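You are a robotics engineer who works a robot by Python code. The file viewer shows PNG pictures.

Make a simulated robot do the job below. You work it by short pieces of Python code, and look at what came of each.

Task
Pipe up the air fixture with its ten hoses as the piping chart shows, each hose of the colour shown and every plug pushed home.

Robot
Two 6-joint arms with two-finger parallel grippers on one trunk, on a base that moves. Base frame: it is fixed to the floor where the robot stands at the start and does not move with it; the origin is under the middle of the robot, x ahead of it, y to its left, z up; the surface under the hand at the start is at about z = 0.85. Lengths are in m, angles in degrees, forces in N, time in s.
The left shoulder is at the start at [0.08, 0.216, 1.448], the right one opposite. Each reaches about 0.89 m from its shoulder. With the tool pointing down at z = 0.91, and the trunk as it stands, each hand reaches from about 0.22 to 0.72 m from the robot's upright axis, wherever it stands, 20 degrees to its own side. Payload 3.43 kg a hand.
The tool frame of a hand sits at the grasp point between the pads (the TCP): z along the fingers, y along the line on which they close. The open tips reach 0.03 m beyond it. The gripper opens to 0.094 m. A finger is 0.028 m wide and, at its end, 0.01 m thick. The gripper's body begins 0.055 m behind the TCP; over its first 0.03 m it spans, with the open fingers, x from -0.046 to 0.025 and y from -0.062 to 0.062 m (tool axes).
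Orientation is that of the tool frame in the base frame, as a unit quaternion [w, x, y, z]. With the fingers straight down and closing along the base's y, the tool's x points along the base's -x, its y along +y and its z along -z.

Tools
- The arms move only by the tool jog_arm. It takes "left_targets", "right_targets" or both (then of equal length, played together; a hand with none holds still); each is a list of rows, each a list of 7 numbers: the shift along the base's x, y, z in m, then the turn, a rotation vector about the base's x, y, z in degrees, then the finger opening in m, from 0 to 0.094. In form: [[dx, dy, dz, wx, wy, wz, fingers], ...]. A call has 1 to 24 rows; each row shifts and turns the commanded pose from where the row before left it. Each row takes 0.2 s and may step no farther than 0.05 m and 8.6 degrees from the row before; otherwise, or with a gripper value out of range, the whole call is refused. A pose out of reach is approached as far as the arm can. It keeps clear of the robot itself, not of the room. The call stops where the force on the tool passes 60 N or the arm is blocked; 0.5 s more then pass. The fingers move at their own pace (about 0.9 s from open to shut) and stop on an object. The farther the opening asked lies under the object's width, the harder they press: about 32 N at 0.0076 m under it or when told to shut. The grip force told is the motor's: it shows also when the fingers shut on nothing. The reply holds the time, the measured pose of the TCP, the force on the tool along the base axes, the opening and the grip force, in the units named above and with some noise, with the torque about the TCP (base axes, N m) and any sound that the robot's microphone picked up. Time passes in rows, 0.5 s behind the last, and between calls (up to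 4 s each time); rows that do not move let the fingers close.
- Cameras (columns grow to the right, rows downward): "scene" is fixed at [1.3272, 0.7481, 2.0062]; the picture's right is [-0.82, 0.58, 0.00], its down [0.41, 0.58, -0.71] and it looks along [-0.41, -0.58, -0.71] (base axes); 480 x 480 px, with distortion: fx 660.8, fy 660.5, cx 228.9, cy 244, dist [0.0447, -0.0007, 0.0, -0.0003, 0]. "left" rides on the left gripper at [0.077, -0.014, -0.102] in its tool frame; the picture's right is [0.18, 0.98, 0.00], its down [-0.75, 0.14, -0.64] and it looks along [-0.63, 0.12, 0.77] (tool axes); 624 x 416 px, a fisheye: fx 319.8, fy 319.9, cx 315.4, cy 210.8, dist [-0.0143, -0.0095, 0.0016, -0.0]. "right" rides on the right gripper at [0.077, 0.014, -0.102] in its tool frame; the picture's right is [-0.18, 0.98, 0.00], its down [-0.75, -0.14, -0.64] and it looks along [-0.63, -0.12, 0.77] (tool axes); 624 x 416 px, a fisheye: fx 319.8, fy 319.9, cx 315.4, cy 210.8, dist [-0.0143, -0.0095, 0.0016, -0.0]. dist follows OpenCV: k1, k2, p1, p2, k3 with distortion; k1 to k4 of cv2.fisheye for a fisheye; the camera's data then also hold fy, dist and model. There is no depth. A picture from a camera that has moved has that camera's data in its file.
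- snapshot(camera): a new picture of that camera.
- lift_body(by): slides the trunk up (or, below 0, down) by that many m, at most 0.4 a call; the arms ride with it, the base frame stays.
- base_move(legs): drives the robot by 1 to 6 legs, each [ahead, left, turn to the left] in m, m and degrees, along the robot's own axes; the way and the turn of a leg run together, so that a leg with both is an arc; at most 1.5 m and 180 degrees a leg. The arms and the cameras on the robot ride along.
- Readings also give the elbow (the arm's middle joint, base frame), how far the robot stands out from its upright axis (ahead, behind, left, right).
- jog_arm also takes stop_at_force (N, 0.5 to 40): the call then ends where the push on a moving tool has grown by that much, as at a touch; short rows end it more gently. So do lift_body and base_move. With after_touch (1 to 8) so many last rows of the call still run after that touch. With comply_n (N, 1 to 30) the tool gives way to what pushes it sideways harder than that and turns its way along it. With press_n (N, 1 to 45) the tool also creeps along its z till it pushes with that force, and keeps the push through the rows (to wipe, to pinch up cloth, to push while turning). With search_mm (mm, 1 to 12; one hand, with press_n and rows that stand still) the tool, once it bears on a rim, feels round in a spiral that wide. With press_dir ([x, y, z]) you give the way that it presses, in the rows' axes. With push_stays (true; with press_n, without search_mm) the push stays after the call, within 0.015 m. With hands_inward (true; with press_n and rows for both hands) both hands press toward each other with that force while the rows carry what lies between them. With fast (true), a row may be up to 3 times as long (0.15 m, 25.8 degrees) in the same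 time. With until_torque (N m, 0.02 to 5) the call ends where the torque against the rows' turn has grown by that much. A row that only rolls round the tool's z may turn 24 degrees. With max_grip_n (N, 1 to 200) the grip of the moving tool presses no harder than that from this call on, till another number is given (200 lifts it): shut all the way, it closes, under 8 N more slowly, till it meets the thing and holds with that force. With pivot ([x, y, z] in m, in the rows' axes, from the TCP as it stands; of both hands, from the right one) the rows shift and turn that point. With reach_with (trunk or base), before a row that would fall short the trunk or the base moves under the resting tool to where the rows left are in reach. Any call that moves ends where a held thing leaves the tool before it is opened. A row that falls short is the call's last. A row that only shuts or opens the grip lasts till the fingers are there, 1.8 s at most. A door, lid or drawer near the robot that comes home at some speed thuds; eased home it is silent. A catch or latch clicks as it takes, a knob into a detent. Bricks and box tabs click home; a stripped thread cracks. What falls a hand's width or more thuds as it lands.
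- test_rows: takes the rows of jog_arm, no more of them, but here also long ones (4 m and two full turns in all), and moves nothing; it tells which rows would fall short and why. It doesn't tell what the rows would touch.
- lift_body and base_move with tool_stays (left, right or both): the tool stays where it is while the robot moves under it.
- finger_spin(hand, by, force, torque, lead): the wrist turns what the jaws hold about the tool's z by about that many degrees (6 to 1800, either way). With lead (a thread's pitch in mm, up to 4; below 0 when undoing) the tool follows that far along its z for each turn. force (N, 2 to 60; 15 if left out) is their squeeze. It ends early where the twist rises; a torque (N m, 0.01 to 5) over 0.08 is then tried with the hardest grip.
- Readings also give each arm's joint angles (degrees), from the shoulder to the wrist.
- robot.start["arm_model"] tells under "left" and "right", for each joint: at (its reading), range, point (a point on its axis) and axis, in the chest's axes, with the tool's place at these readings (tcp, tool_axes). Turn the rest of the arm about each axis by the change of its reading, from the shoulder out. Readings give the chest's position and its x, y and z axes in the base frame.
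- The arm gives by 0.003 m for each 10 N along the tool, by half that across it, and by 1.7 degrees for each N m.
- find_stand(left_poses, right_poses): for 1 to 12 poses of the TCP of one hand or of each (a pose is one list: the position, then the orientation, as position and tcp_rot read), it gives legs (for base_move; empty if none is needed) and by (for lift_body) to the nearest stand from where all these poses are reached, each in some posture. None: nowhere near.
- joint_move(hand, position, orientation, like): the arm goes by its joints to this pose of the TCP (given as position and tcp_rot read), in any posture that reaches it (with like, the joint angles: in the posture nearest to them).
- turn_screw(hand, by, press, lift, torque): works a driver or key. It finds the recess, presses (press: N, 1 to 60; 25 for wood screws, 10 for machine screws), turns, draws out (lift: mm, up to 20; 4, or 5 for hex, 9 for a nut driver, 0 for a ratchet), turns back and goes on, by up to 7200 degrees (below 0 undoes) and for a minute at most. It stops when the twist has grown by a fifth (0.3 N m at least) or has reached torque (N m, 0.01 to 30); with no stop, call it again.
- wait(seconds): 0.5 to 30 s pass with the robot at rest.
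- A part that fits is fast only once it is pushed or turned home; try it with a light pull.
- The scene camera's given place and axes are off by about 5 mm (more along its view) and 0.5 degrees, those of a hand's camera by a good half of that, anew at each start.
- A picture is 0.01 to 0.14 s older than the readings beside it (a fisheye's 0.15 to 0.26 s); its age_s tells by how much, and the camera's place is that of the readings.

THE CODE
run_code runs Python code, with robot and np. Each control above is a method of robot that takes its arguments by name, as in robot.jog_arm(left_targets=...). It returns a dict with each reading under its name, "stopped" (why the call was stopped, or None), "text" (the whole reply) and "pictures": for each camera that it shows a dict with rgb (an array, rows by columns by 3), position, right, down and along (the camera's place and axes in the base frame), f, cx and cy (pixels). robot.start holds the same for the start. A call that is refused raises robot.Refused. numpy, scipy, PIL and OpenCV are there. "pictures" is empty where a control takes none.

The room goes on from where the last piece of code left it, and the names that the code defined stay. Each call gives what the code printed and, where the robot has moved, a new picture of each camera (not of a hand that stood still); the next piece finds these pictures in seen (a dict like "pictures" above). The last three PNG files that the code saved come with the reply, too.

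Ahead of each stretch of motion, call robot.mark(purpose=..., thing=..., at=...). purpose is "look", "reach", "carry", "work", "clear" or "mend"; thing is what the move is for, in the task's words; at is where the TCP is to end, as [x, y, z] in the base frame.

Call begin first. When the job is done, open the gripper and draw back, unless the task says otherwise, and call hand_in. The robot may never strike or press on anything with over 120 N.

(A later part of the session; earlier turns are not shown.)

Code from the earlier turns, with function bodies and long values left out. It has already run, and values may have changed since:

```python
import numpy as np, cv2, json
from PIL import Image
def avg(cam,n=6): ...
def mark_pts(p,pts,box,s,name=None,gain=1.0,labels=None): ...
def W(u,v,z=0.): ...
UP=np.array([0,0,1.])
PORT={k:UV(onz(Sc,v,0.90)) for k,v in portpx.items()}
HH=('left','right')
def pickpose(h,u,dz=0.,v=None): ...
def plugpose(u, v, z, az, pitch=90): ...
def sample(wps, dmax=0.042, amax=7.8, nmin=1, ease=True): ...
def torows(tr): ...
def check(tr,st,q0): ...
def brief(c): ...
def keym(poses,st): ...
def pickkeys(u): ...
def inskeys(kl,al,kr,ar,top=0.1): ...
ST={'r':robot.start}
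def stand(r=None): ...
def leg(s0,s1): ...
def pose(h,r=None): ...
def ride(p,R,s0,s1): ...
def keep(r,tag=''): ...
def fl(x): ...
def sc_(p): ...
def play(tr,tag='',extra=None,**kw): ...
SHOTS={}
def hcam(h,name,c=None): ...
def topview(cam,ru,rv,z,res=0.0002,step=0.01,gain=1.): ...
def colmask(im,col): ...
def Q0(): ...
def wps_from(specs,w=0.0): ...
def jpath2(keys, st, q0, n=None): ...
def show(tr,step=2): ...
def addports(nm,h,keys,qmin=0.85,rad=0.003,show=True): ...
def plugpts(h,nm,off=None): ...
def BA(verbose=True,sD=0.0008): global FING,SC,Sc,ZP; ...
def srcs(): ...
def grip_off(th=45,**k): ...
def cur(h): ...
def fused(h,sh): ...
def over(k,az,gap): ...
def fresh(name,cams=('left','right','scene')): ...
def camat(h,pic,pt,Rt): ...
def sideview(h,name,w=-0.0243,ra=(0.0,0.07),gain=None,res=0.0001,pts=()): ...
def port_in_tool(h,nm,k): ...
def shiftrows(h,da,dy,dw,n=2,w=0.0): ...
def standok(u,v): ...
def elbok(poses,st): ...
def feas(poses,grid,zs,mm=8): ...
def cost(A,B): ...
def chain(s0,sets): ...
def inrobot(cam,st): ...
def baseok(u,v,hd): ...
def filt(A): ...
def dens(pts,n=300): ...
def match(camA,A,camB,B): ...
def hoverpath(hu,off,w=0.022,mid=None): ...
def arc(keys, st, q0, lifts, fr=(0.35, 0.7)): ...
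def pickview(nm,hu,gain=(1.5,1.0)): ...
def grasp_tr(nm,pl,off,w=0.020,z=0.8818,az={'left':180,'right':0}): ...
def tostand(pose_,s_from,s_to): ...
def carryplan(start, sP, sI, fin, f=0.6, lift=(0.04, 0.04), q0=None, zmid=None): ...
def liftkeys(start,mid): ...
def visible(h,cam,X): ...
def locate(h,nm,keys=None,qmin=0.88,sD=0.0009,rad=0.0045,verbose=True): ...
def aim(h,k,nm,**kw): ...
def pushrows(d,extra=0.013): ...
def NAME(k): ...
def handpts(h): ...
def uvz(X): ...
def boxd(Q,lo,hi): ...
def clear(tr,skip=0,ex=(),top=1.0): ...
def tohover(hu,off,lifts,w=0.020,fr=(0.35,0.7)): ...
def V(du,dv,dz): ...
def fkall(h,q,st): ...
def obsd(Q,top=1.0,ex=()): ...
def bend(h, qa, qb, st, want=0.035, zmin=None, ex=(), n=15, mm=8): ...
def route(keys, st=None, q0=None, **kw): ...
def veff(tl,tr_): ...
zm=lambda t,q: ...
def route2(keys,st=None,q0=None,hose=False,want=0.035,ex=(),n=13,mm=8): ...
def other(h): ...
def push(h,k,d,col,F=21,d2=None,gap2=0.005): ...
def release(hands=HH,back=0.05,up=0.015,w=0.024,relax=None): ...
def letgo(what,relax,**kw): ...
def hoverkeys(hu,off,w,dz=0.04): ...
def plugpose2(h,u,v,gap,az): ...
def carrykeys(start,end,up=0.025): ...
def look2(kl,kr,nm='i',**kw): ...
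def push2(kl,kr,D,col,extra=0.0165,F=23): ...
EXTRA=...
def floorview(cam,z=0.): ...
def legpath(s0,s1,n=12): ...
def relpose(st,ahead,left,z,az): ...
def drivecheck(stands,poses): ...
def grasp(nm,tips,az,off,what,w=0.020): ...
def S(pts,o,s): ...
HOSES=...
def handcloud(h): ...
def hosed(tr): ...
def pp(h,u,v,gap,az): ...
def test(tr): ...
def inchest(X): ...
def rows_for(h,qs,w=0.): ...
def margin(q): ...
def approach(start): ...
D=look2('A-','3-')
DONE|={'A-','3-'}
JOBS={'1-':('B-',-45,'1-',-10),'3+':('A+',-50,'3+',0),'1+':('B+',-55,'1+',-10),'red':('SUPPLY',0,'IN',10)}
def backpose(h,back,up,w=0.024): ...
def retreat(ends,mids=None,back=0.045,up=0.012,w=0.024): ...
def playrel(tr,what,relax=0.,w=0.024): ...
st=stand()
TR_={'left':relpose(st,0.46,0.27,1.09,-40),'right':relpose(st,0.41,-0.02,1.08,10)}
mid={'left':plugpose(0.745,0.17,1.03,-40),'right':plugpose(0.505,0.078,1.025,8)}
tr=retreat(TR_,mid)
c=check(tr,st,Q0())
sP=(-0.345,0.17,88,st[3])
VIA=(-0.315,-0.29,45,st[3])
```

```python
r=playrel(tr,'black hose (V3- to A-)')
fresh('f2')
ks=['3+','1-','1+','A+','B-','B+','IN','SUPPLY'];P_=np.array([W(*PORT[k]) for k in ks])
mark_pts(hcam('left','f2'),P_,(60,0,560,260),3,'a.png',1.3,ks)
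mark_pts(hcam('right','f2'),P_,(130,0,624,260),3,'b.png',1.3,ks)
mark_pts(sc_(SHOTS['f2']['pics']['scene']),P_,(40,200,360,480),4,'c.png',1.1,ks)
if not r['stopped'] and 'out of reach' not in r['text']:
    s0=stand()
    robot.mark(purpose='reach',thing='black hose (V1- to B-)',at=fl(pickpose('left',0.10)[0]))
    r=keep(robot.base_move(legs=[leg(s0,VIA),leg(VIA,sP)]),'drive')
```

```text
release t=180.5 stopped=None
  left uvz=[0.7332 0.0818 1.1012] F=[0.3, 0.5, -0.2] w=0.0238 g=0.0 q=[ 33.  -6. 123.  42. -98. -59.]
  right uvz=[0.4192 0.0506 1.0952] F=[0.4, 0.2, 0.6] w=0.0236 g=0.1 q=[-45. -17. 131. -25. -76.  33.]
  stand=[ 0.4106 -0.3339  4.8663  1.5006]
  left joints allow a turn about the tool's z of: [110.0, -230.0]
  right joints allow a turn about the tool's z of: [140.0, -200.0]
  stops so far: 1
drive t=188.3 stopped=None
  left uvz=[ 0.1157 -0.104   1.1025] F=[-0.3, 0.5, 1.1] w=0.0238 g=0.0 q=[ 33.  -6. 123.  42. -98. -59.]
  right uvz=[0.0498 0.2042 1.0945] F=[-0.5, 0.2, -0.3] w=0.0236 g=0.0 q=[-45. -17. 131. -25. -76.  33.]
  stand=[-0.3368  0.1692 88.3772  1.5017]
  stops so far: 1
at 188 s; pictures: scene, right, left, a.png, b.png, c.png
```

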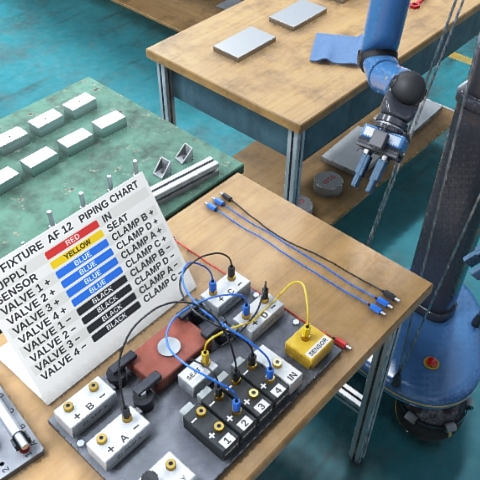

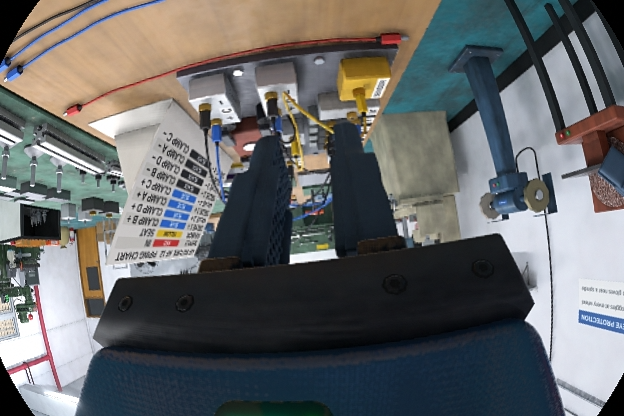

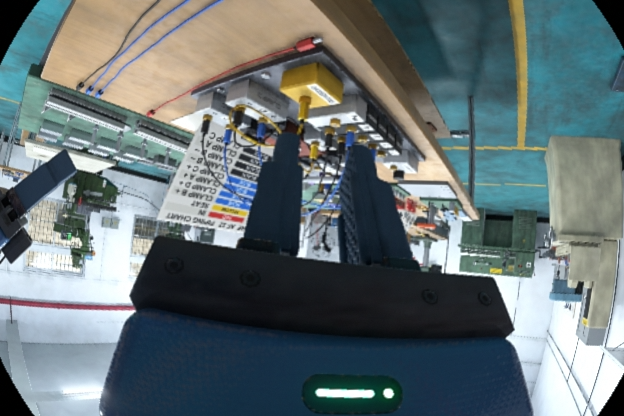

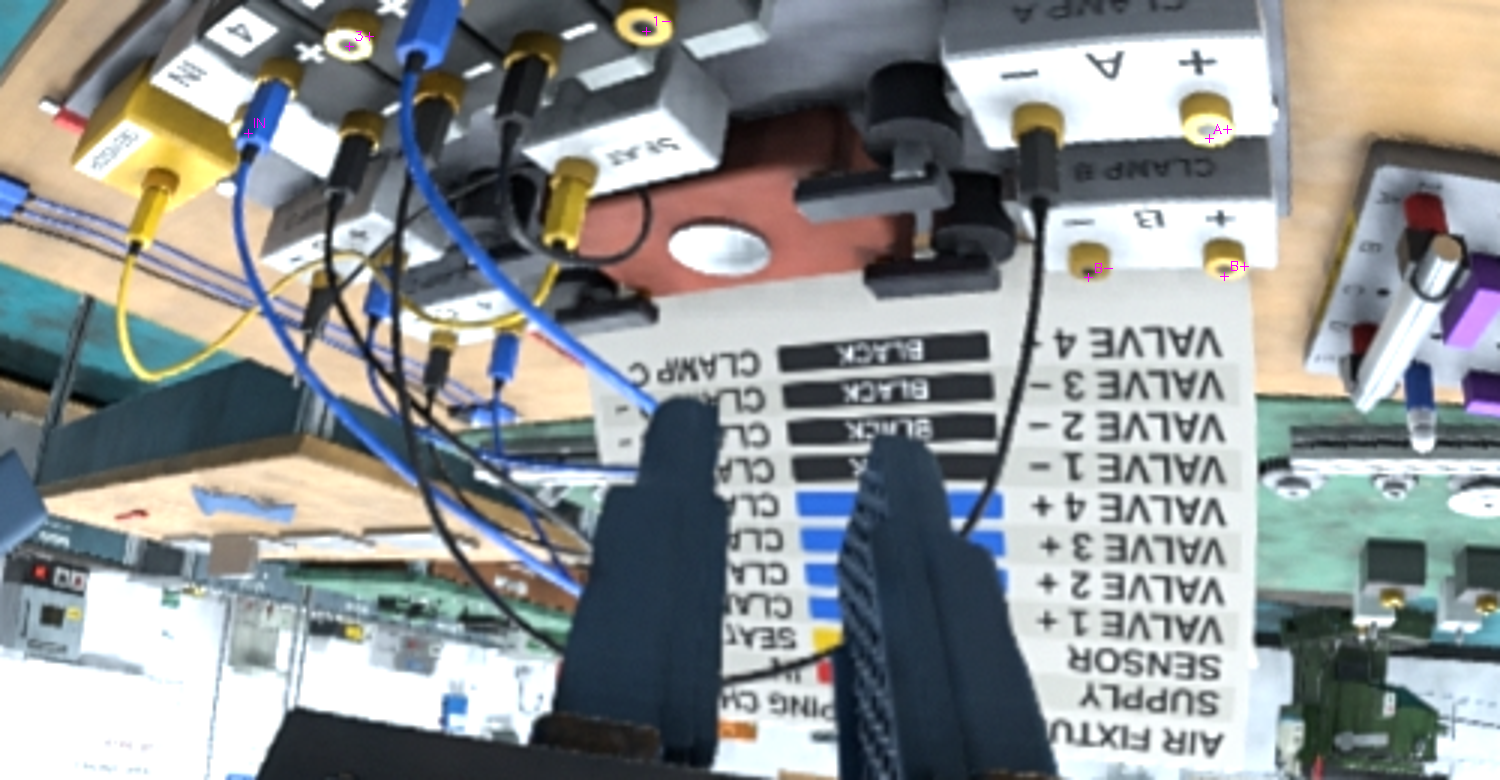

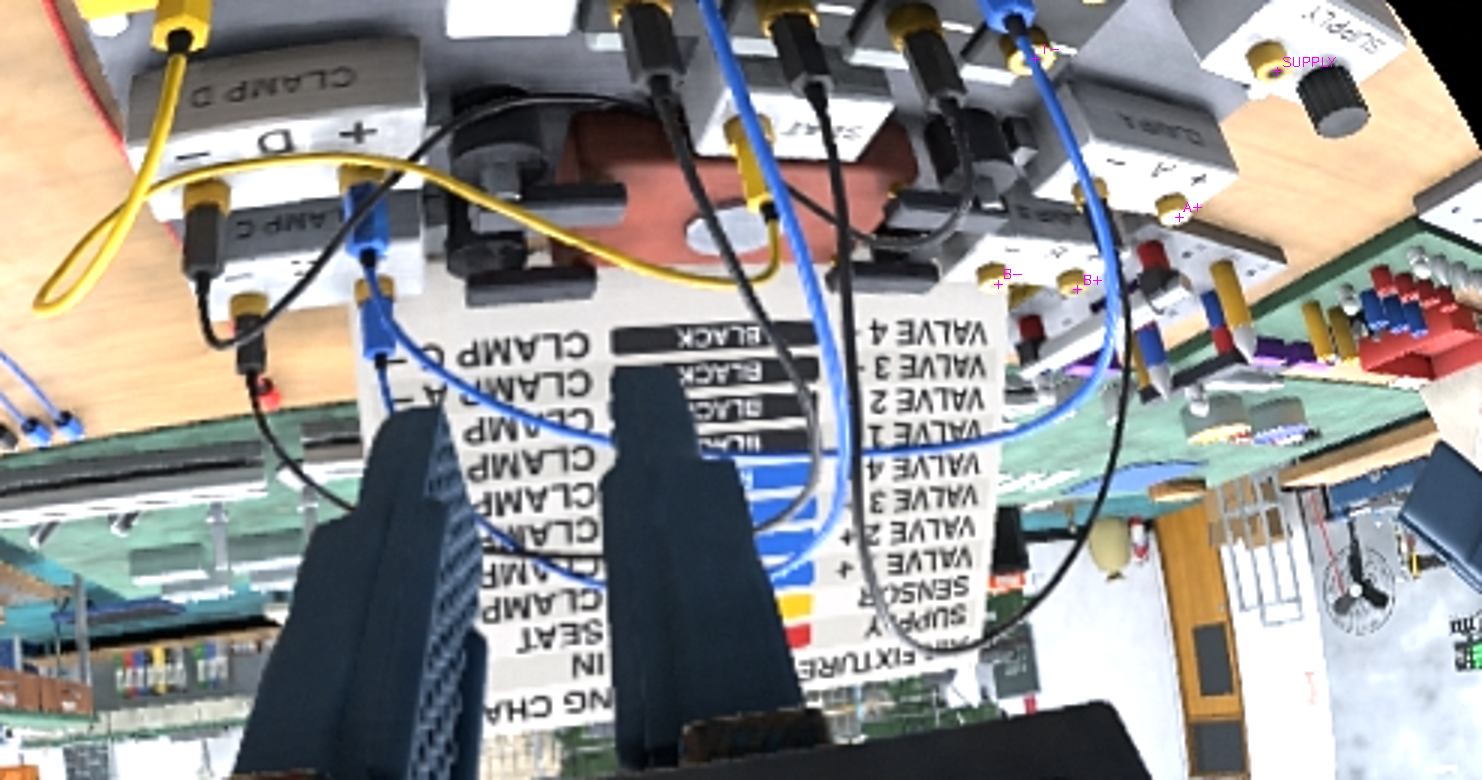

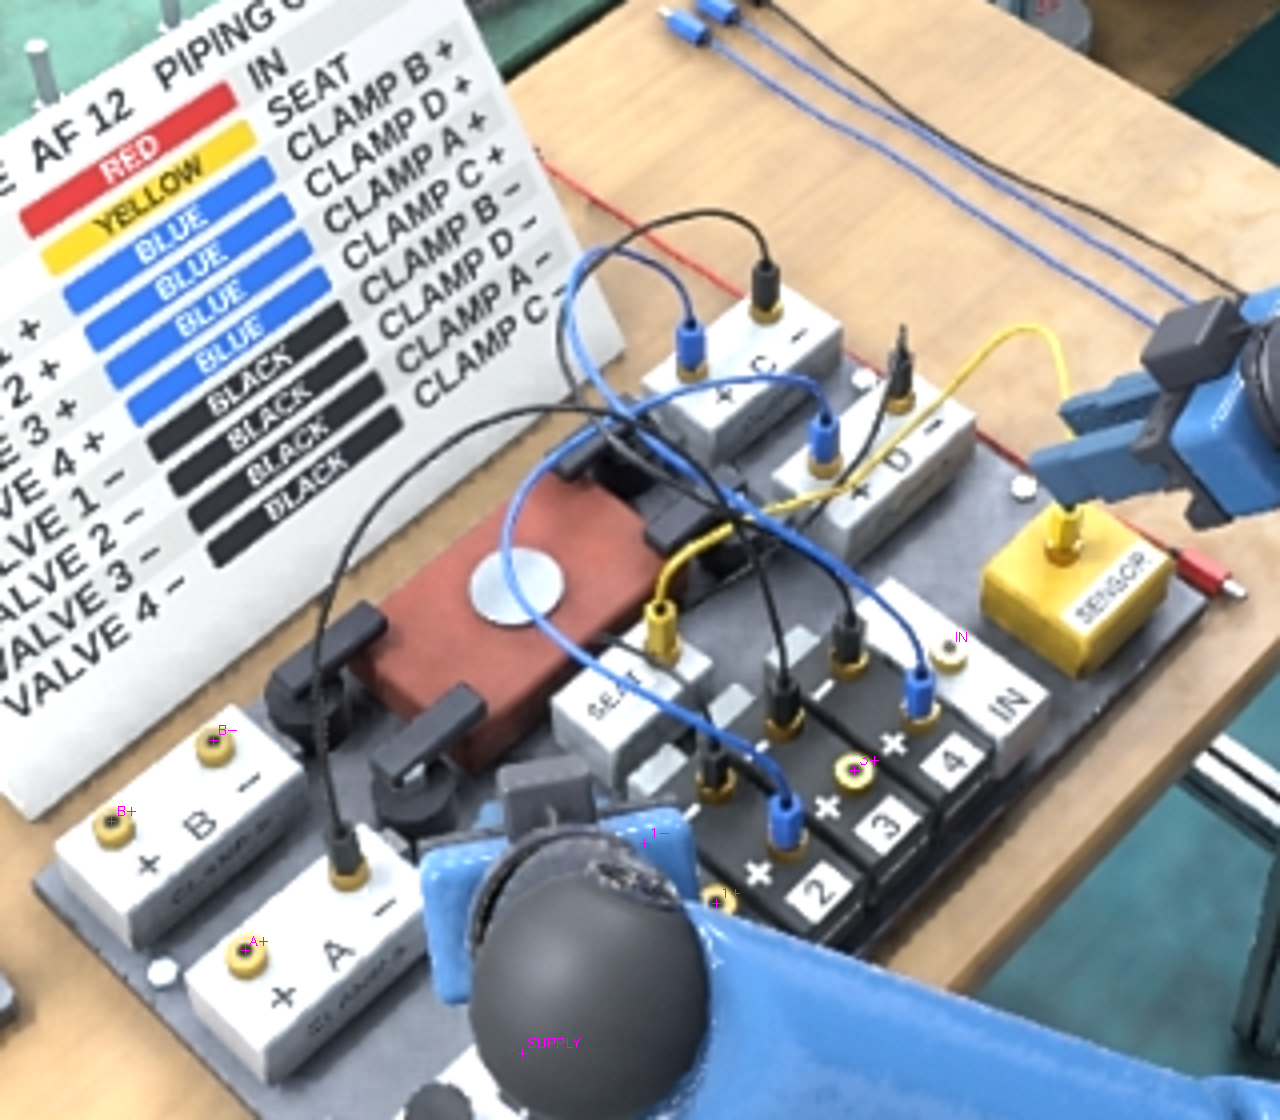

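```python
sn=robot.snapshot(camera='scene');print([k for k in sn if k!='pictures'][:12])
if 'chest position' in sn: ST['r']=dict(ST['r'],**{k:sn[k] for k in sn if k not in('pictures','text')})
else: keep(robot.wait(seconds=0.5),'rest')
print(stand())
cl,cr=hcam('left','f2'),hcam('right','f2');cs=sc_(SHOTS['f2']['pics']['scene'])
A=S([(817,90),(835,160),(848,260),(852,380),(857,500),(868,580),(895,632),(940,652),(1000,632),(1060,575),(1105,490),(1125,390),(1128,300),(1120,240)],(130,0),3)
B=S([(783,680),(772,600),(750,535),(700,470),(640,425),(570,408),(490,420),(420,460),(360,530),(325,610),(318,700),(327,780),(340,830)],(40,200),4)
H3=match(cr,A,cs,B);print(np.round(H3[::2],3))
```

```text
['stopped', 'text', 'taken']
rest t=188.8 stopped=None
  left uvz=[ 0.1166 -0.1016  1.1021] F=[0.3, 0.7, 0.6] w=0.0238 g=0.2 q=[ 33.  -6. 123.  42. -98. -59.]
  right uvz=[0.0492 0.207  1.0955] F=[0.2, -0.2, -0.2] w=0.0236 g=0.0 q=[-45. -17. 131. -25. -76.  33.]
  stand=[-0.3351  0.1714 88.349   1.5006]
  left_mean force: [-0.05, -0.21, -0.32]
  right_mean force: [-0.23, 0.02, 0.36]
  stops so far: 1
(np.float64(-0.3351305619573888), np.float64(0.17138902077474158), np.float64(88.34904735034537), np.float64(1.5006))
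[[0.533 0.143 0.941]
 [0.534 0.144 0.961]
 [0.533 0.147 0.979]
 [0.532 0.151 0.996]
 [0.531 0.156 1.011]
 [0.531 0.163 1.026]
 [0.532 0.172 1.041]
 [0.535 0.182 1.055]
 [0.54  0.196 1.07 ]
 [0.55  0.214 1.086]
 [0.568 0.229 1.101]
 [0.603 0.251 1.108]
 [0.637 0.262 1.102]
 [0.665 0.265 1.088]
 [0.688 0.264 1.07 ]
 [0.705 0.26  1.048]
 [0.716 0.254 1.025]
 [0.724 0.247 1.   ]
 [0.729 0.24  0.974]
 [0.732 0.233 0.948]]
at 189 s; pictures: scene
```

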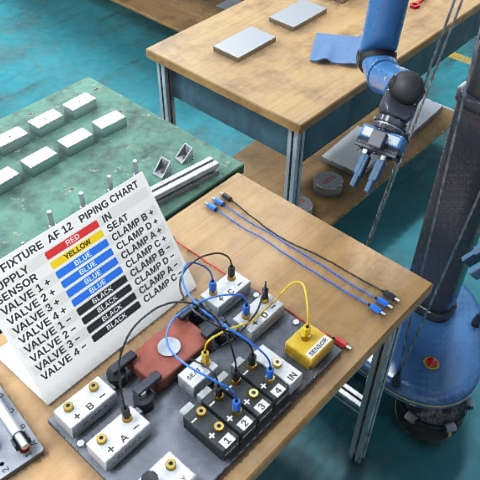

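```python
HOSES['3-']=np.r_[[[0.5331,0.143,0.91]],H3[::2],[[0.7307,0.2357,0.91]]]
EXTRA.append(((0.52,0.14,0.8),(0.735,0.275,1.115)))
tr,c=route2(hoverkeys({'left':0.100,'right':0.105},-0.0017,0.020));print(np.round(c['Q']['right'][:,0]));test(tr)
```

```text
19 {'m': np.float64(7.93), 'mm': {'left': np.float64(8.0), 'right': np.float64(13.0)}, 'jump': np.float64(7.5), 'gap': np.float64(0.19), 'elb': np.float64(1.14), 'sing': np.float64(76.26), 'qe': {'left': array([ -36.,   16.,   63.,  -36., -107.,  -54.]), 'right': array([  2.,   3.,  80., -45., -83., -88.])}}
0 [ 0.135 -0.086  1.087] [0.073 0.203 1.08 ] span 0.296
3 [ 0.136 -0.059  1.053] [0.085 0.256 1.051] span 0.319
6 [ 0.131 -0.029  1.013] [0.093 0.321 1.018] span 0.352
9 [ 0.125 -0.003  0.976] [0.098 0.388 0.984] span 0.393
12 [0.119 0.022 0.944] [0.102 0.456 0.951] span 0.434
15 [0.111 0.049 0.915] [0.105 0.522 0.92 ] span 0.473
18 [0.098 0.068 0.897] [0.103 0.573 0.897] span 0.506
{'left': {'table': 0.025, 'fix': 0.16, 'chart': 0.347, 'plug': ('SENSOR', 0.182)}, 'right': {'table': 0.025, 'fix': 0.2, 'chart': 0.231, 'plug': ('C-', 0.207)}}
[-45. -44. -42. -40. -38. -35. -33. -30. -27. -24. -21. -18. -14. -11.  -8.  -5.  -2.   1.   2.]
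every row is in reach
at 189 s; pictures: scene
```

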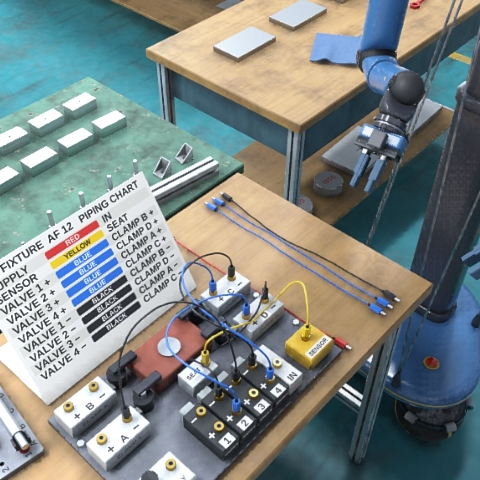

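```python
robot.mark(purpose='reach',thing='black hose (V1- to B-)',at=fl(tr['left'][0][-1]))
r=play(tr,'hover')
```

```text
hover t=192.8 stopped=None
  left uvz=[0.0983 0.0825 0.922 ] F=[0.4, -0.3, 0.3] w=0.0192 g=0.1 q=[ -36.   16.   63.  -36. -107.  -54.]
  right uvz=[0.1037 0.5584 0.9202] F=[-0.6, -0.2, -0.4] w=0.0206 g=0.1 q=[  2.   3.  80. -45. -83. -88.]
  stand=[-0.3352  0.1716 88.3547  1.5006]
  left joints allow a turn about the tool's z of: [110.0, -220.0]
  right joints allow a turn about the tool's z of: [260.0, -80.0]
  stops so far: 1
at 193 s; pictures: scene, right, left
```

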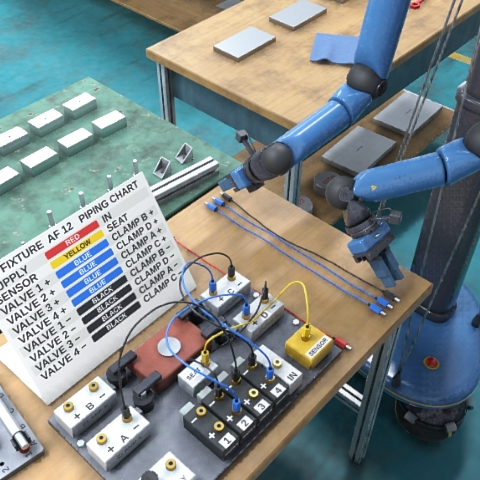

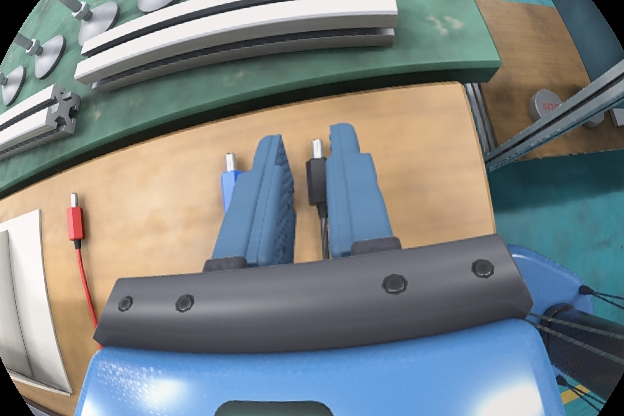

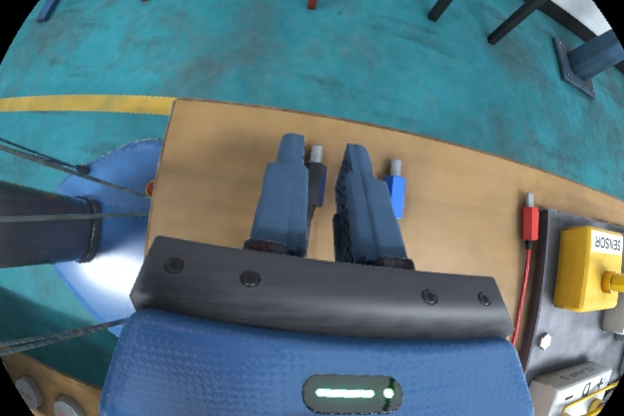

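```python
fresh('h7');pickview('h7',0.10)
```

```text
left tcp [0.0983 0.0824 0.9218]
right tcp [0.1037 0.5582 0.9204]
at 193 s; pictures: a.png
```

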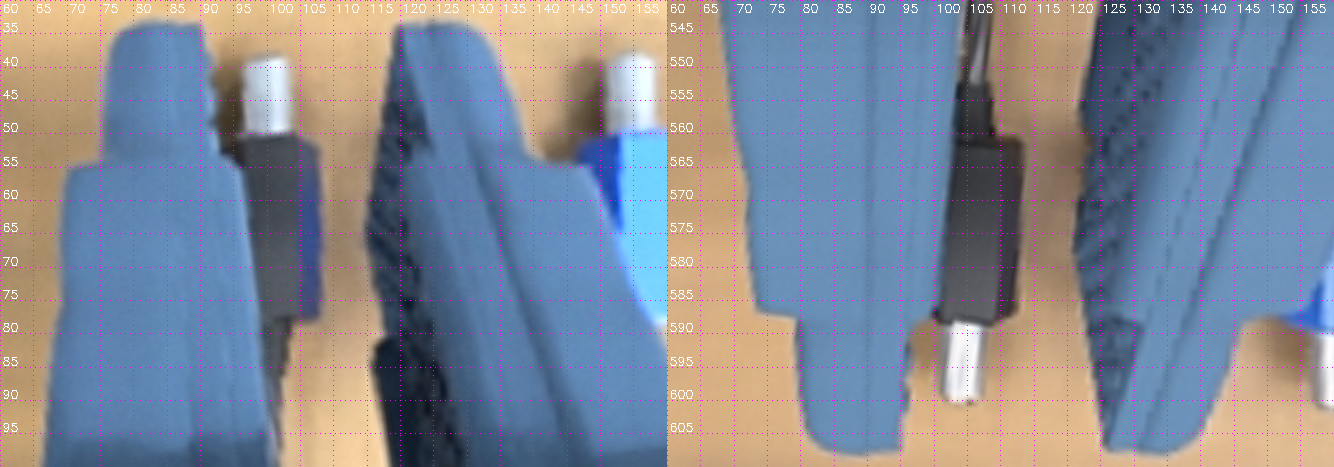

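```python
r=grasp('h7',{'left':(0.0999,0.0385),'right':(0.1043,0.6005)},{'left':180,'right':-1.5},-0.0017,'black hose')
```

```text
grasp t=194.9 stopped=None
  left uvz=[0.097  0.0808 0.882 ] F=[0.4, -0.6, -0.2] w=0.0145 g=31.3 q=[ -36.   19.   51.  -35. -100.  -49.]
  right uvz=[0.1045 0.5564 0.8807] F=[1.0, -0.3, 0.6] w=0.0145 g=32.3 q=[  2.   6.  70. -46. -78. -81.]
  stand=[-0.3351  0.1716 88.3547  1.5006]
  left_mean force: [-0.27, -0.09, -0.02]
  right_mean force: [0.15, -0.52, 0.73]
  left joints allow a turn about the tool's z of: [120.0, -220.0]
  right joints allow a turn about the tool's z of: [250.0, -90.0]
  stops so far: 1
{'left': np.float64(-0.024650000000000023), 'right': np.float64(-0.02400000000000004)}
at 195 s; pictures: scene, right, left, b.png
```

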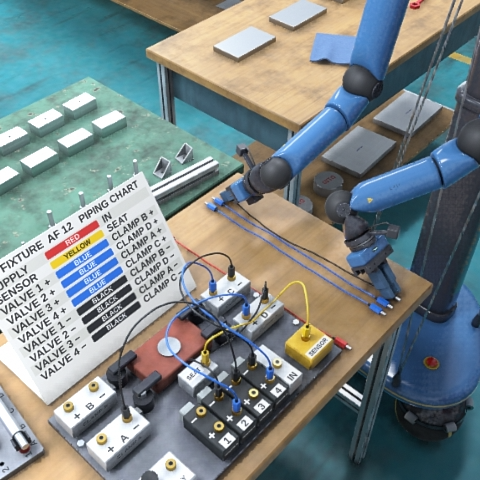

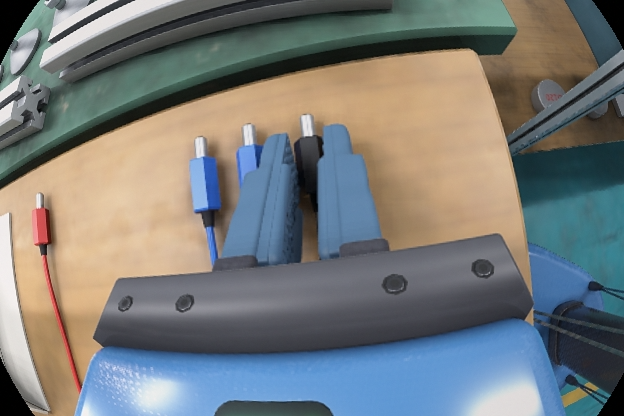

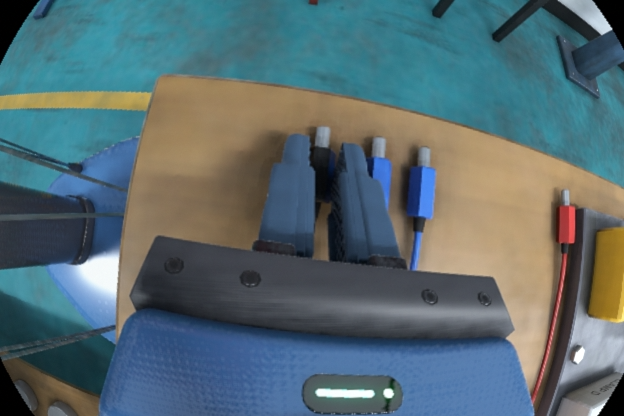

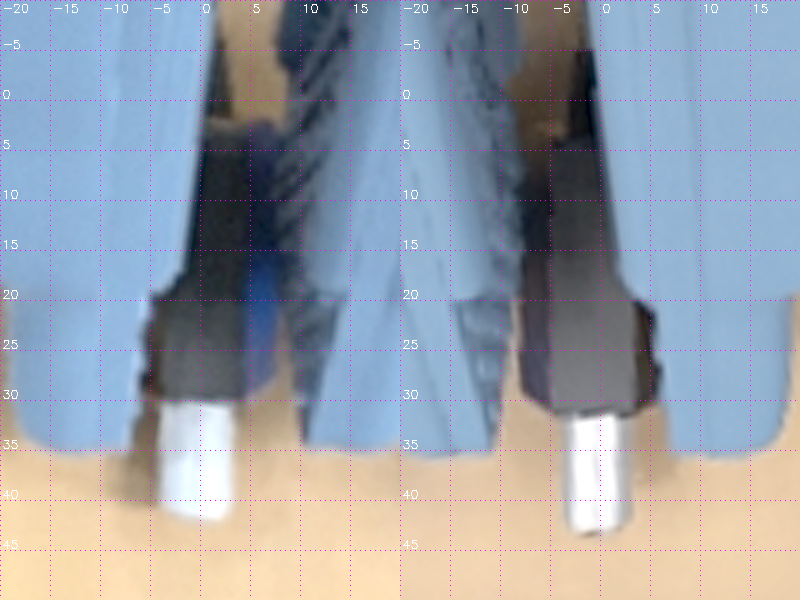

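```python
TIP={'left':(0.0418,-0.0004),'right':(0.0432,-0.0007)}
st=stand();sP=st
for s in[(0.55,-0.34,5),(0.57,-0.34,5),(0.59,-0.34,5),(0.57,-0.34,8),(0.6,-0.34,2),(0.57,-0.35,8)]:
    s=s+(1.5,);print(s,[[round(keym([(h,plugpose2(h,*PORT[k][:2],g,a)) for g in(-0.02,0.014,0.06)],s)) for a in azs] for h,k,azs in(('left','B-',(-45,-50,-55)),('right','1-',(-10,-15,-20)))])
CPR={'left':(0.53,0.21,1.11,-50),'right':(0.43,-0.01,1.09,0)}
CP={h:relpose(st,*CPR[h]) for h in HH}
tr,c=route2(carrykeys({h:cur(h) for h in HH},CP,0.022),hose=True);test(tr)
sF=(0.585,-0.34,5,st[3]);VIA=(-0.315,-0.29,42,st[3])
drivecheck([st,VIA,sF],CP)
```

```text
(0.55, -0.34, 5, 1.5) [[27, 21, 13], [7, 6, 5]]
(0.57, -0.34, 5, 1.5) [[28, 22, 15], [8, 7, 7]]
(0.59, -0.34, 5, 1.5) [[29, 24, 17], [10, 9, 8]]
(0.57, -0.34, 8, 1.5) [[23, 16, 6], [10, 10, 9]]
(0.6, -0.34, 2, 1.5) [[33, 29, 23], [9, 8, 7]]
(0.57, -0.35, 8, 1.5) [[17, 9, -99], [12, 11, 10]]
hose bottom [[0.101, 0.834], [0.101, 0.824], [0.102, 0.845], [0.111, 0.879], [0.125, 0.924], [0.139, 0.973], [0.148, 1.019]]
20 {'m': np.float64(7.94), 'mm': {'left': np.float64(8.0), 'right': np.float64(8.0)}, 'jump': np.float64(8.0), 'gap': np.float64(0.18), 'elb': np.float64(1.14), 'sing': np.float64(78.15), 'qe': {'left': array([ 20.,   5., 115.,  42., -98., -55.]), 'right': array([-49., -10., 127., -32., -85.,  42.])}}
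0 [0.097 0.065 0.858] [0.104 0.572 0.856] span 0.506
3 [0.106 0.062 0.898] [0.095 0.524 0.901] span 0.463
6 [0.12  0.046 0.934] [0.083 0.459 0.938] span 0.415
9 [0.138 0.031 0.972] [0.083 0.393 0.975] span 0.367
12 [0.161 0.016 1.015] [0.088 0.327 1.012] span 0.320
15 [ 0.182 -0.001  1.06 ] [0.093 0.263 1.049] span 0.279
18 [ 0.199 -0.02   1.104] [0.095 0.202 1.085] span 0.246
19 [ 0.201 -0.023  1.11 ] [0.094 0.194 1.09 ] span 0.242
{'left': {'table': 0.027, 'fix': 0.156, 'chart': 0.368, 'plug': ('SENSOR', 0.176)}, 'right': {'table': 0.026, 'fix': 0.195, 'chart': 0.236, 'plug': ('C-', 0.204)}}
every row is in reach
base: table leg 0.395 red leg 0.465 ok True
left min clearance 0.023 [[0.2, -0.02], [0.2, -0.03], [0.2, -0.03], [0.2, -0.04], [0.44, -0.01], [0.68, 0.07], [0.84, 0.17]]
right min clearance 0.022 [[0.09, 0.19], [0.03, 0.15], [-0.01, 0.09], [-0.03, 0.04], [0.2, 0.01], [0.44, 0.03], [0.61, 0.09]]
at 195 s; pictures: scene
```

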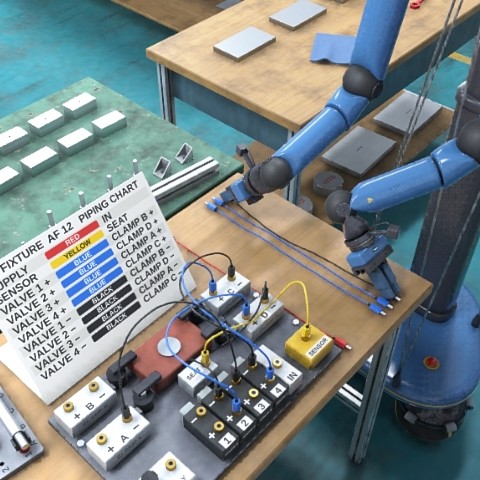

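```python
sF=(0.60,-0.34,3.5,st[3]);drivecheck([st,VIA,sF],CP)
robot.mark(purpose='carry',thing='black hose (V1- to B-)',at=fl(tr['left'][0][-1]))
r=play(tr,'lift')
if not r['stopped'] and 'out of reach' not in r['text']:
    robot.mark(purpose='carry',thing='black hose (V1- to B-)',at=fl(ride(*pose('left'),stand(),sF)[0]))
    r=keep(robot.base_move(legs=[leg(stand(),VIA),leg(VIA,sF)]),'drive')
```

```text
base: table leg 0.395 red leg 0.461 ok True
left min clearance 0.021 [[0.2, -0.02], [0.2, -0.03], [0.2, -0.03], [0.2, -0.04], [0.45, -0.01], [0.68, 0.08], [0.84, 0.18]]
right min clearance 0.022 [[0.09, 0.19], [0.03, 0.15], [-0.01, 0.09], [-0.03, 0.04], [0.2, 0.0], [0.44, 0.03], [0.62, 0.09]]
lift t=199.3 stopped=None
  left uvz=[ 0.1871 -0.0421  1.1244] F=[-0.3, -0.5, -0.5] w=0.0145 g=31.9 q=[ 20.   5. 115.  42. -98. -55.]
  right uvz=[0.0693 0.193  1.1074] F=[0.6, -0.6, -0.7] w=0.0145 g=32.0 q=[-49. -10. 127. -32. -85.  42.]
  stand=[-0.335   0.1717 88.3547  1.5006]
  left joints allow a turn about the tool's z of: [110.0, -220.0]
  right joints allow a turn about the tool's z of: [130.0, -210.0]
  stops so far: 1
drive t=208.4 stopped=None
  left uvz=[0.8681 0.1553 1.1247] F=[0.4, 1.0, -0.8] w=0.0145 g=31.8 q=[ 20.   5. 115.  42. -98. -55.]
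  right uvz=[0.6231 0.059  1.1068] F=[-0.3, 0.1, 0.1] w=0.0145 g=32.4 q=[-49. -10. 127. -32. -85.  42.]
  stand=[ 0.6078 -0.3451  3.6858  1.5002]
  stops so far: 1
at 208 s; pictures: scene, right, left
```

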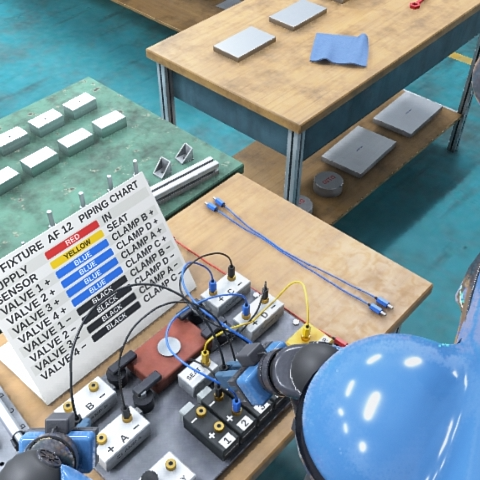

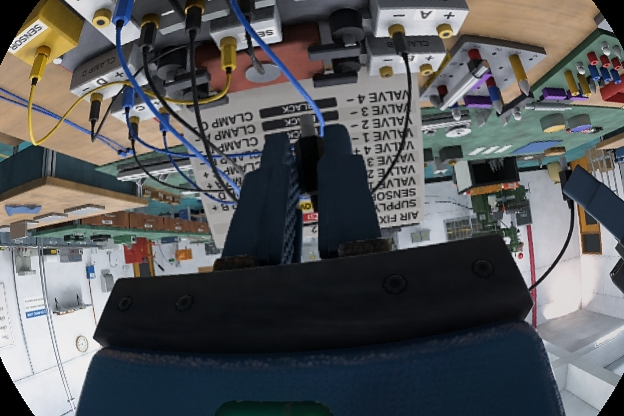

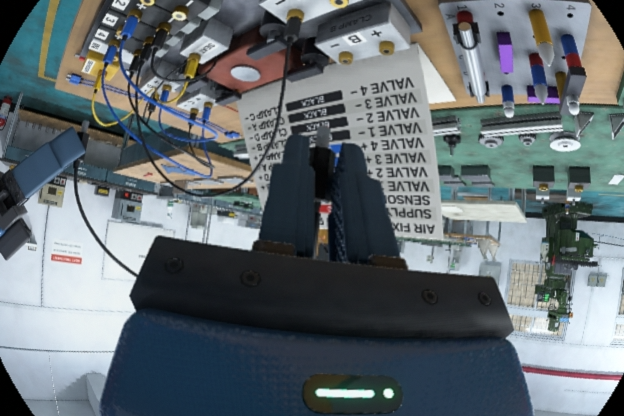

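```python
keep(robot.wait(seconds=0.5),'rest')
kB,k1=PORT['B-'],PORT['1-']
wp={'left':[cur('left')+(0.,),pp('left',0.81,0.245,0.115,-49),pp('left',0.765,0.305,0.045,-50),pp('left',kB[0],kB[1],0.014,-50)],
    'right':[cur('right')+(0.,),pp('right',0.641,0.088,0.08,-8),pp('right',0.638,0.113,0.033,-16),pp('right',k1[0],k1[1],0.014,-18)]}
tr=sample(wp,dmax=0.034);c=check(tr,stand(),Q0());print(brief(c));show(tr,1);hosed(tr);print(clear(tr));print(np.round(c['Q']['right'][:,0]));test(tr)
```

```text
rest t=208.9 stopped=None
  left uvz=[0.8666 0.1525 1.1246] F=[-0.3, 1.0, -1.3] w=0.0145 g=32.3 q=[ 20.   5. 115.  42. -98. -55.]
  right uvz=[0.622  0.0597 1.1066] F=[-0.6, -0.5, -1.2] w=0.0145 g=32.2 q=[-49. -10. 127. -32. -85.  42.]
  stand=[ 0.6056 -0.3456  3.6803  1.5002]
  left_mean force: [0.36, -0.25, -0.26]
  right_mean force: [0.31, -0.23, -0.36]
  stops so far: 1
{'m': np.float64(3.21), 'mm': {'left': np.float64(19.0), 'right': np.float64(3.0)}, 'jump': np.float64(9.01), 'gap': np.float64(0.18), 'elb': np.float64(1.14), 'sing': np.float64(59.37), 'qe': {'left': array([  0.,  27.,  55.,  42., -59., -69.]), 'right': array([-47.,   2.,  90., -43., -77.,  73.])}}
0 [0.849 0.169 1.109] [0.624 0.084 1.091] span 0.242
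1 [0.842 0.185 1.1  ] [0.629 0.085 1.076] span 0.237
2 [0.83  0.21  1.083] [0.636 0.087 1.052] span 0.232
3 [0.818 0.233 1.064] [0.64  0.088 1.031] span 0.231
4 [0.805 0.254 1.045] [0.642 0.089 1.012] span 0.234
5 [0.792 0.274 1.022] [0.642 0.095 0.997] span 0.234
6 [0.777 0.292 0.999] [0.641 0.105 0.983] span 0.232
7 [0.761 0.31  0.978] [0.638 0.117 0.97 ] span 0.229
8 [0.741 0.327 0.96 ] [0.632 0.135 0.958] span 0.221
9 [0.732 0.334 0.953] [0.63  0.143 0.954] span 0.217
left {'2+': (0.119, 9), '4+': (0.216, 9), '4-': (0.202, 9), '2-': (0.171, 9), '3-': (0.024, 9)}
right {'2+': (0.013, 9), '4+': (0.103, 9), '4-': (0.116, 9), '2-': (0.029, 9), '3-': (0.077, 9)}
{'left': {'table': np.float64(0.072), 'fix': np.float64(0.022), 'chart': np.float64(0.099), 'plug': ('A-', np.float64(0.024))}, 'right': {'table': np.float64(0.073), 'fix': np.float64(0.023), 'chart': np.float64(0.273), 'plug': ('2-', np.float64(0.018))}}
[-49. -50. -52. -53. -54. -53. -52. -51. -48. -47.]
every row is in reach
at 209 s; pictures: scene
```

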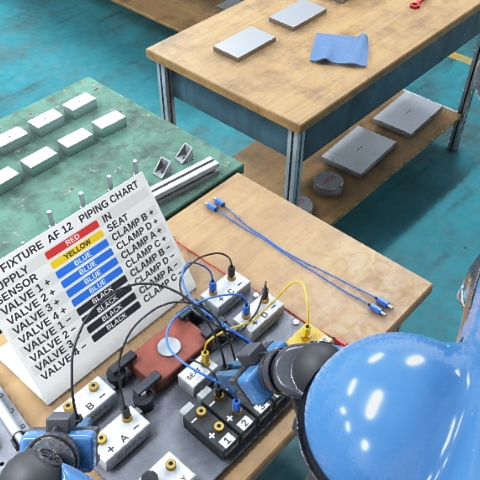

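```python
robot.mark(purpose='carry',thing='black hose (V1- to B-)',at=fl(tr['left'][0][-1]))
r=play(tr,'hover')
```

```text
hover t=211.2 stopped=None
  left uvz=[0.7516 0.3192 0.9687] F=[1.0, -0.3, -0.6] w=0.0145 g=32.0 q=[  0.  27.  55.  42. -59. -69.]
  right uvz=[0.6358 0.118  0.9709] F=[-0.1, 0.4, 0.5] w=0.0145 g=32.1 q=[-47.   2.  90. -43. -77.  73.]
  stand=[ 0.6057 -0.3458  3.6858  1.5002]
  left joints allow a turn about the tool's z of: [100.0, -240.0]
  right joints allow a turn about the tool's z of: [100.0, -240.0]
  stops so far: 1
at 212 s; pictures: scene, right, left
```

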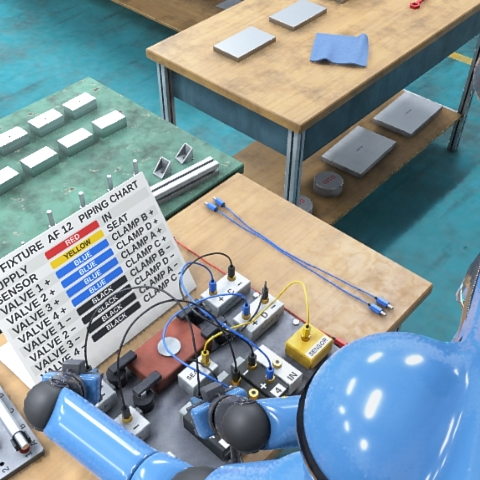

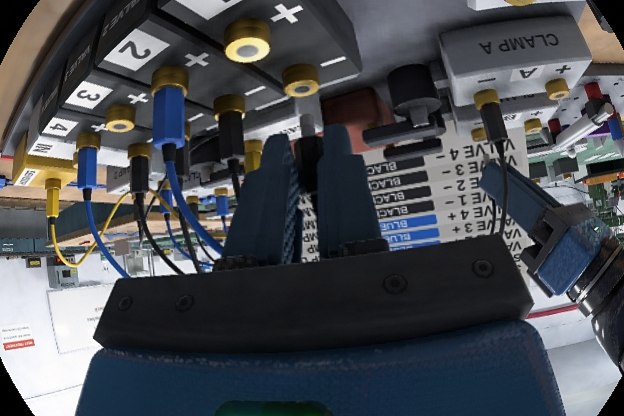

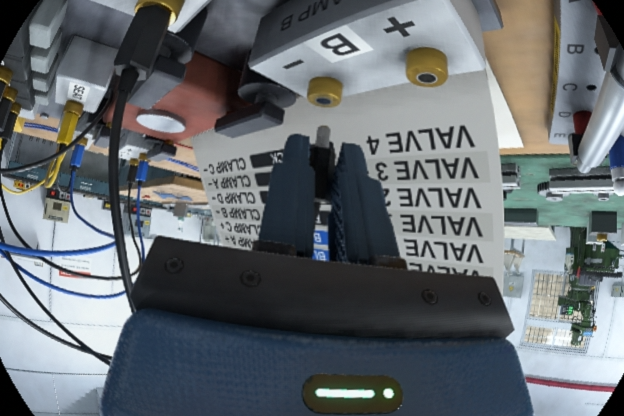

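```python
D=look2('B-','1-')
ks=['3+','1-','1+','A+','B-','B+','IN','SUPPLY'];P_=np.array([W(*PORT[k]) for k in ks])
Image.fromarray(np.vstack([mark_pts(hcam(h,'i'),P_,(0,0,624,200),2,None,1.3,ks) for h in HH])).save('b.png')
```

```text
left ports [('B+', 0.95), ('B-', 0.95)] res [-0.  -0.1  0.1  0.1] d mm [ 0.5 -0.7  0.2 -0.1  0.1  0.1]
   left B- tip->port (u,v,z) mm [ -1.2  -1.8 -14.5] port a,y,w [ 56.3  -2.6 -24.5] tilt [0.1 0. ]
right ports [('A+', 0.93), ('3+', 0.96), ('1-', 0.92), ('1+', 0.94)] res [ 0.   0.1 -0.1 -0.2 -0.1  0.1  0.1 -0. ] d mm [ 1.3 -0.  -0.8 -0.3 -1.1 -0.6]
   right 1- tip->port (u,v,z) mm [ -0.5   1.2 -14.8] port a,y,w [ 58.   -0.7 -25.3] tilt [-0.1  0.1]
at 212 s; pictures: a.png, b.png
```

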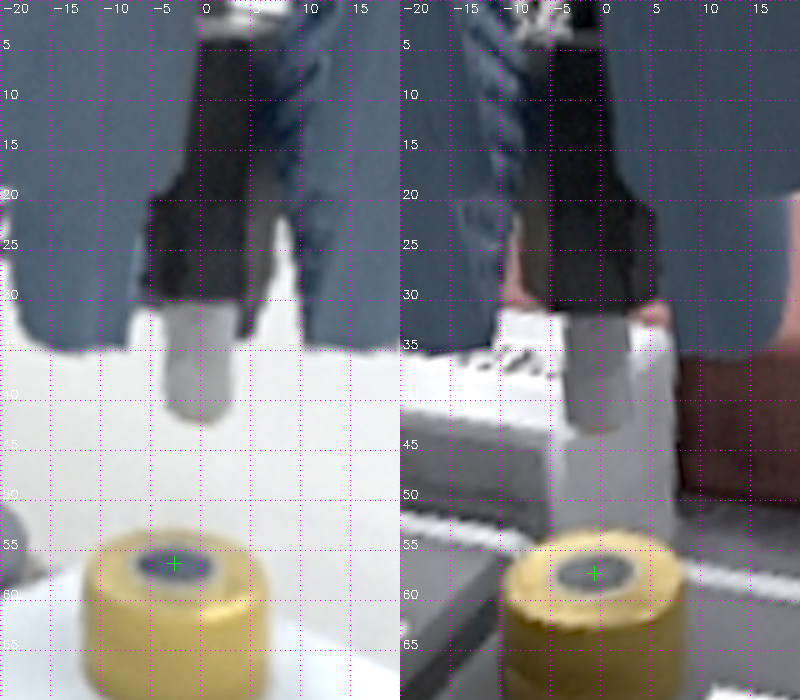

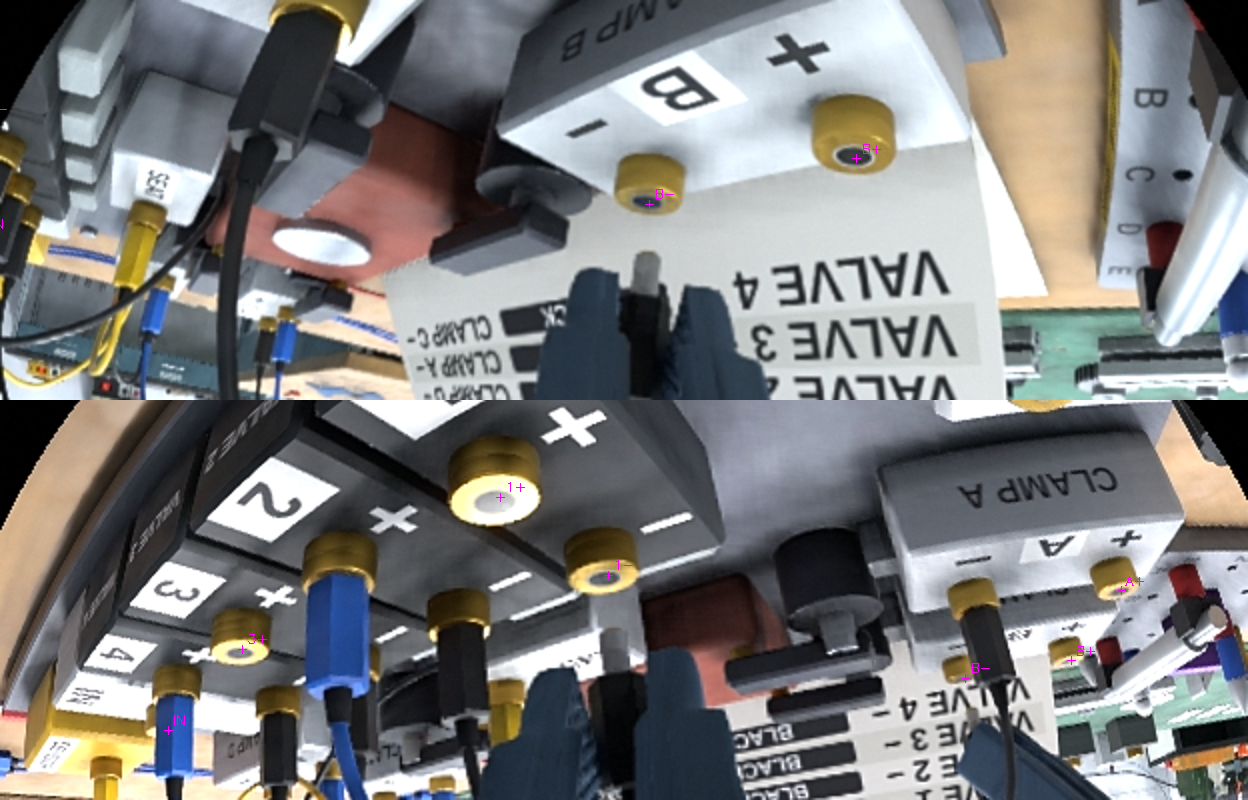

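```python
r=push2('B-','1-',D,'black')
```

```text
push t=214.8 stopped=stopped in row 13 (right hand): the force on the tool changed by as much as was asked; the commanded pose now lies on the row's line, as far along as the tool got
  left uvz=[0.7497 0.3181 0.9402] F=[-1.7, 4.8, 4.2] w=0.0145 g=32.3 q=[  1.  29.  45.  47. -54. -77.]
  right uvz=[0.6376 0.1189 0.9407] F=[-1.8, 2.4, 3.4] w=0.0145 g=31.9 q=[-47.   3.  83. -45. -73.  78.]
  stand=[ 0.6051 -0.3494  3.6803  1.5001]
  left joints allow a turn about the tool's z of: [90.0, -250.0]
  right joints allow a turn about the tool's z of: [90.0, -250.0]
  heard: snap, snap
  stops so far: 1
  stopped in row 13 (right hand): the force on the tool changed by as much as was asked; the commanded pose now lies on the row's line, as far along as the tool got
  home z [0.9402999999999999, 0.9417] torque [[0.02, 0.19, -0.15], [-0.03, 0.05, -0.02]]
at 215 s; pictures: scene, right, left, a.png
```

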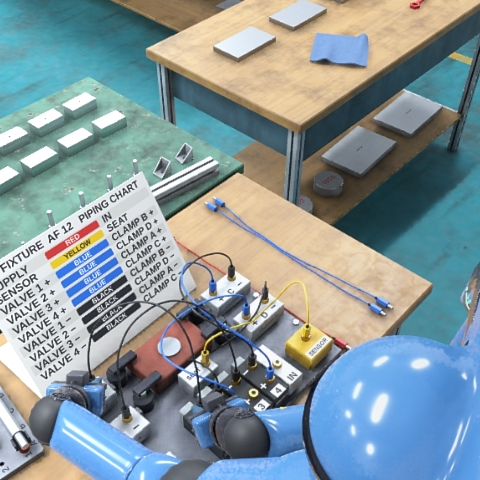

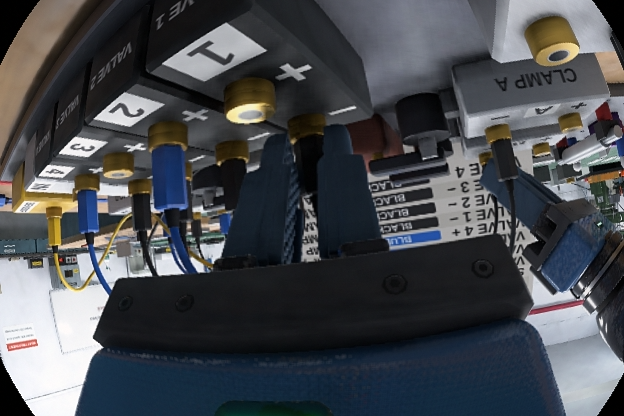

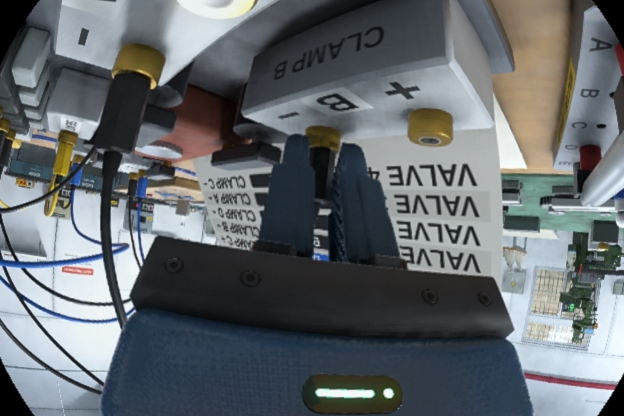

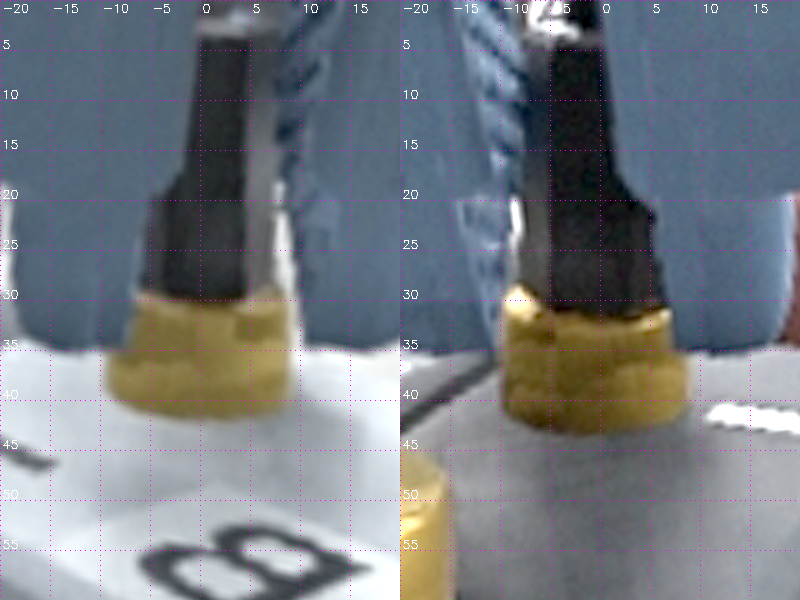

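```python
DONE|={'B-','1-'}
cs=sc_(avg('scene',6)) if True else None
Image.fromarray(topview(cs,(0.05,0.35),(0.0,0.64),0.853,res=0.0005,step=0.05,gain=1.0)).transpose(Image.ROTATE_90).save('a.png')
mark_pts(cs,[],(190,180,410,330),6,'b.png',1.0)
```

```text
Traceback (most recent call last):
  File "code146", line 3, in <module>
    cs=sc_(avg('scene',6)) if True else None
       ~~~^^^^^^^^^^^^^^^^
  File "code19", line 2, in sc_
    def sc_(p): return mkcam(p,Sc['position'],Rc(Sc))
                       ~~~~~^^^^^^^^^^^^^^^^^^^^^^^^^
  File "code13", line 12, in mkcam
    def mkcam(p,pos,R): q=dict(p); q['position']=np.array(pos);q['right'],q['down'],q['along']=R[:,0],R[:,1],R[:,2]; return q
                          ~~~~^^^
ValueError: dictionary update sequence element #0 has length 12; 2 is required
at 215 s; pictures: none, as the robot has not moved
```

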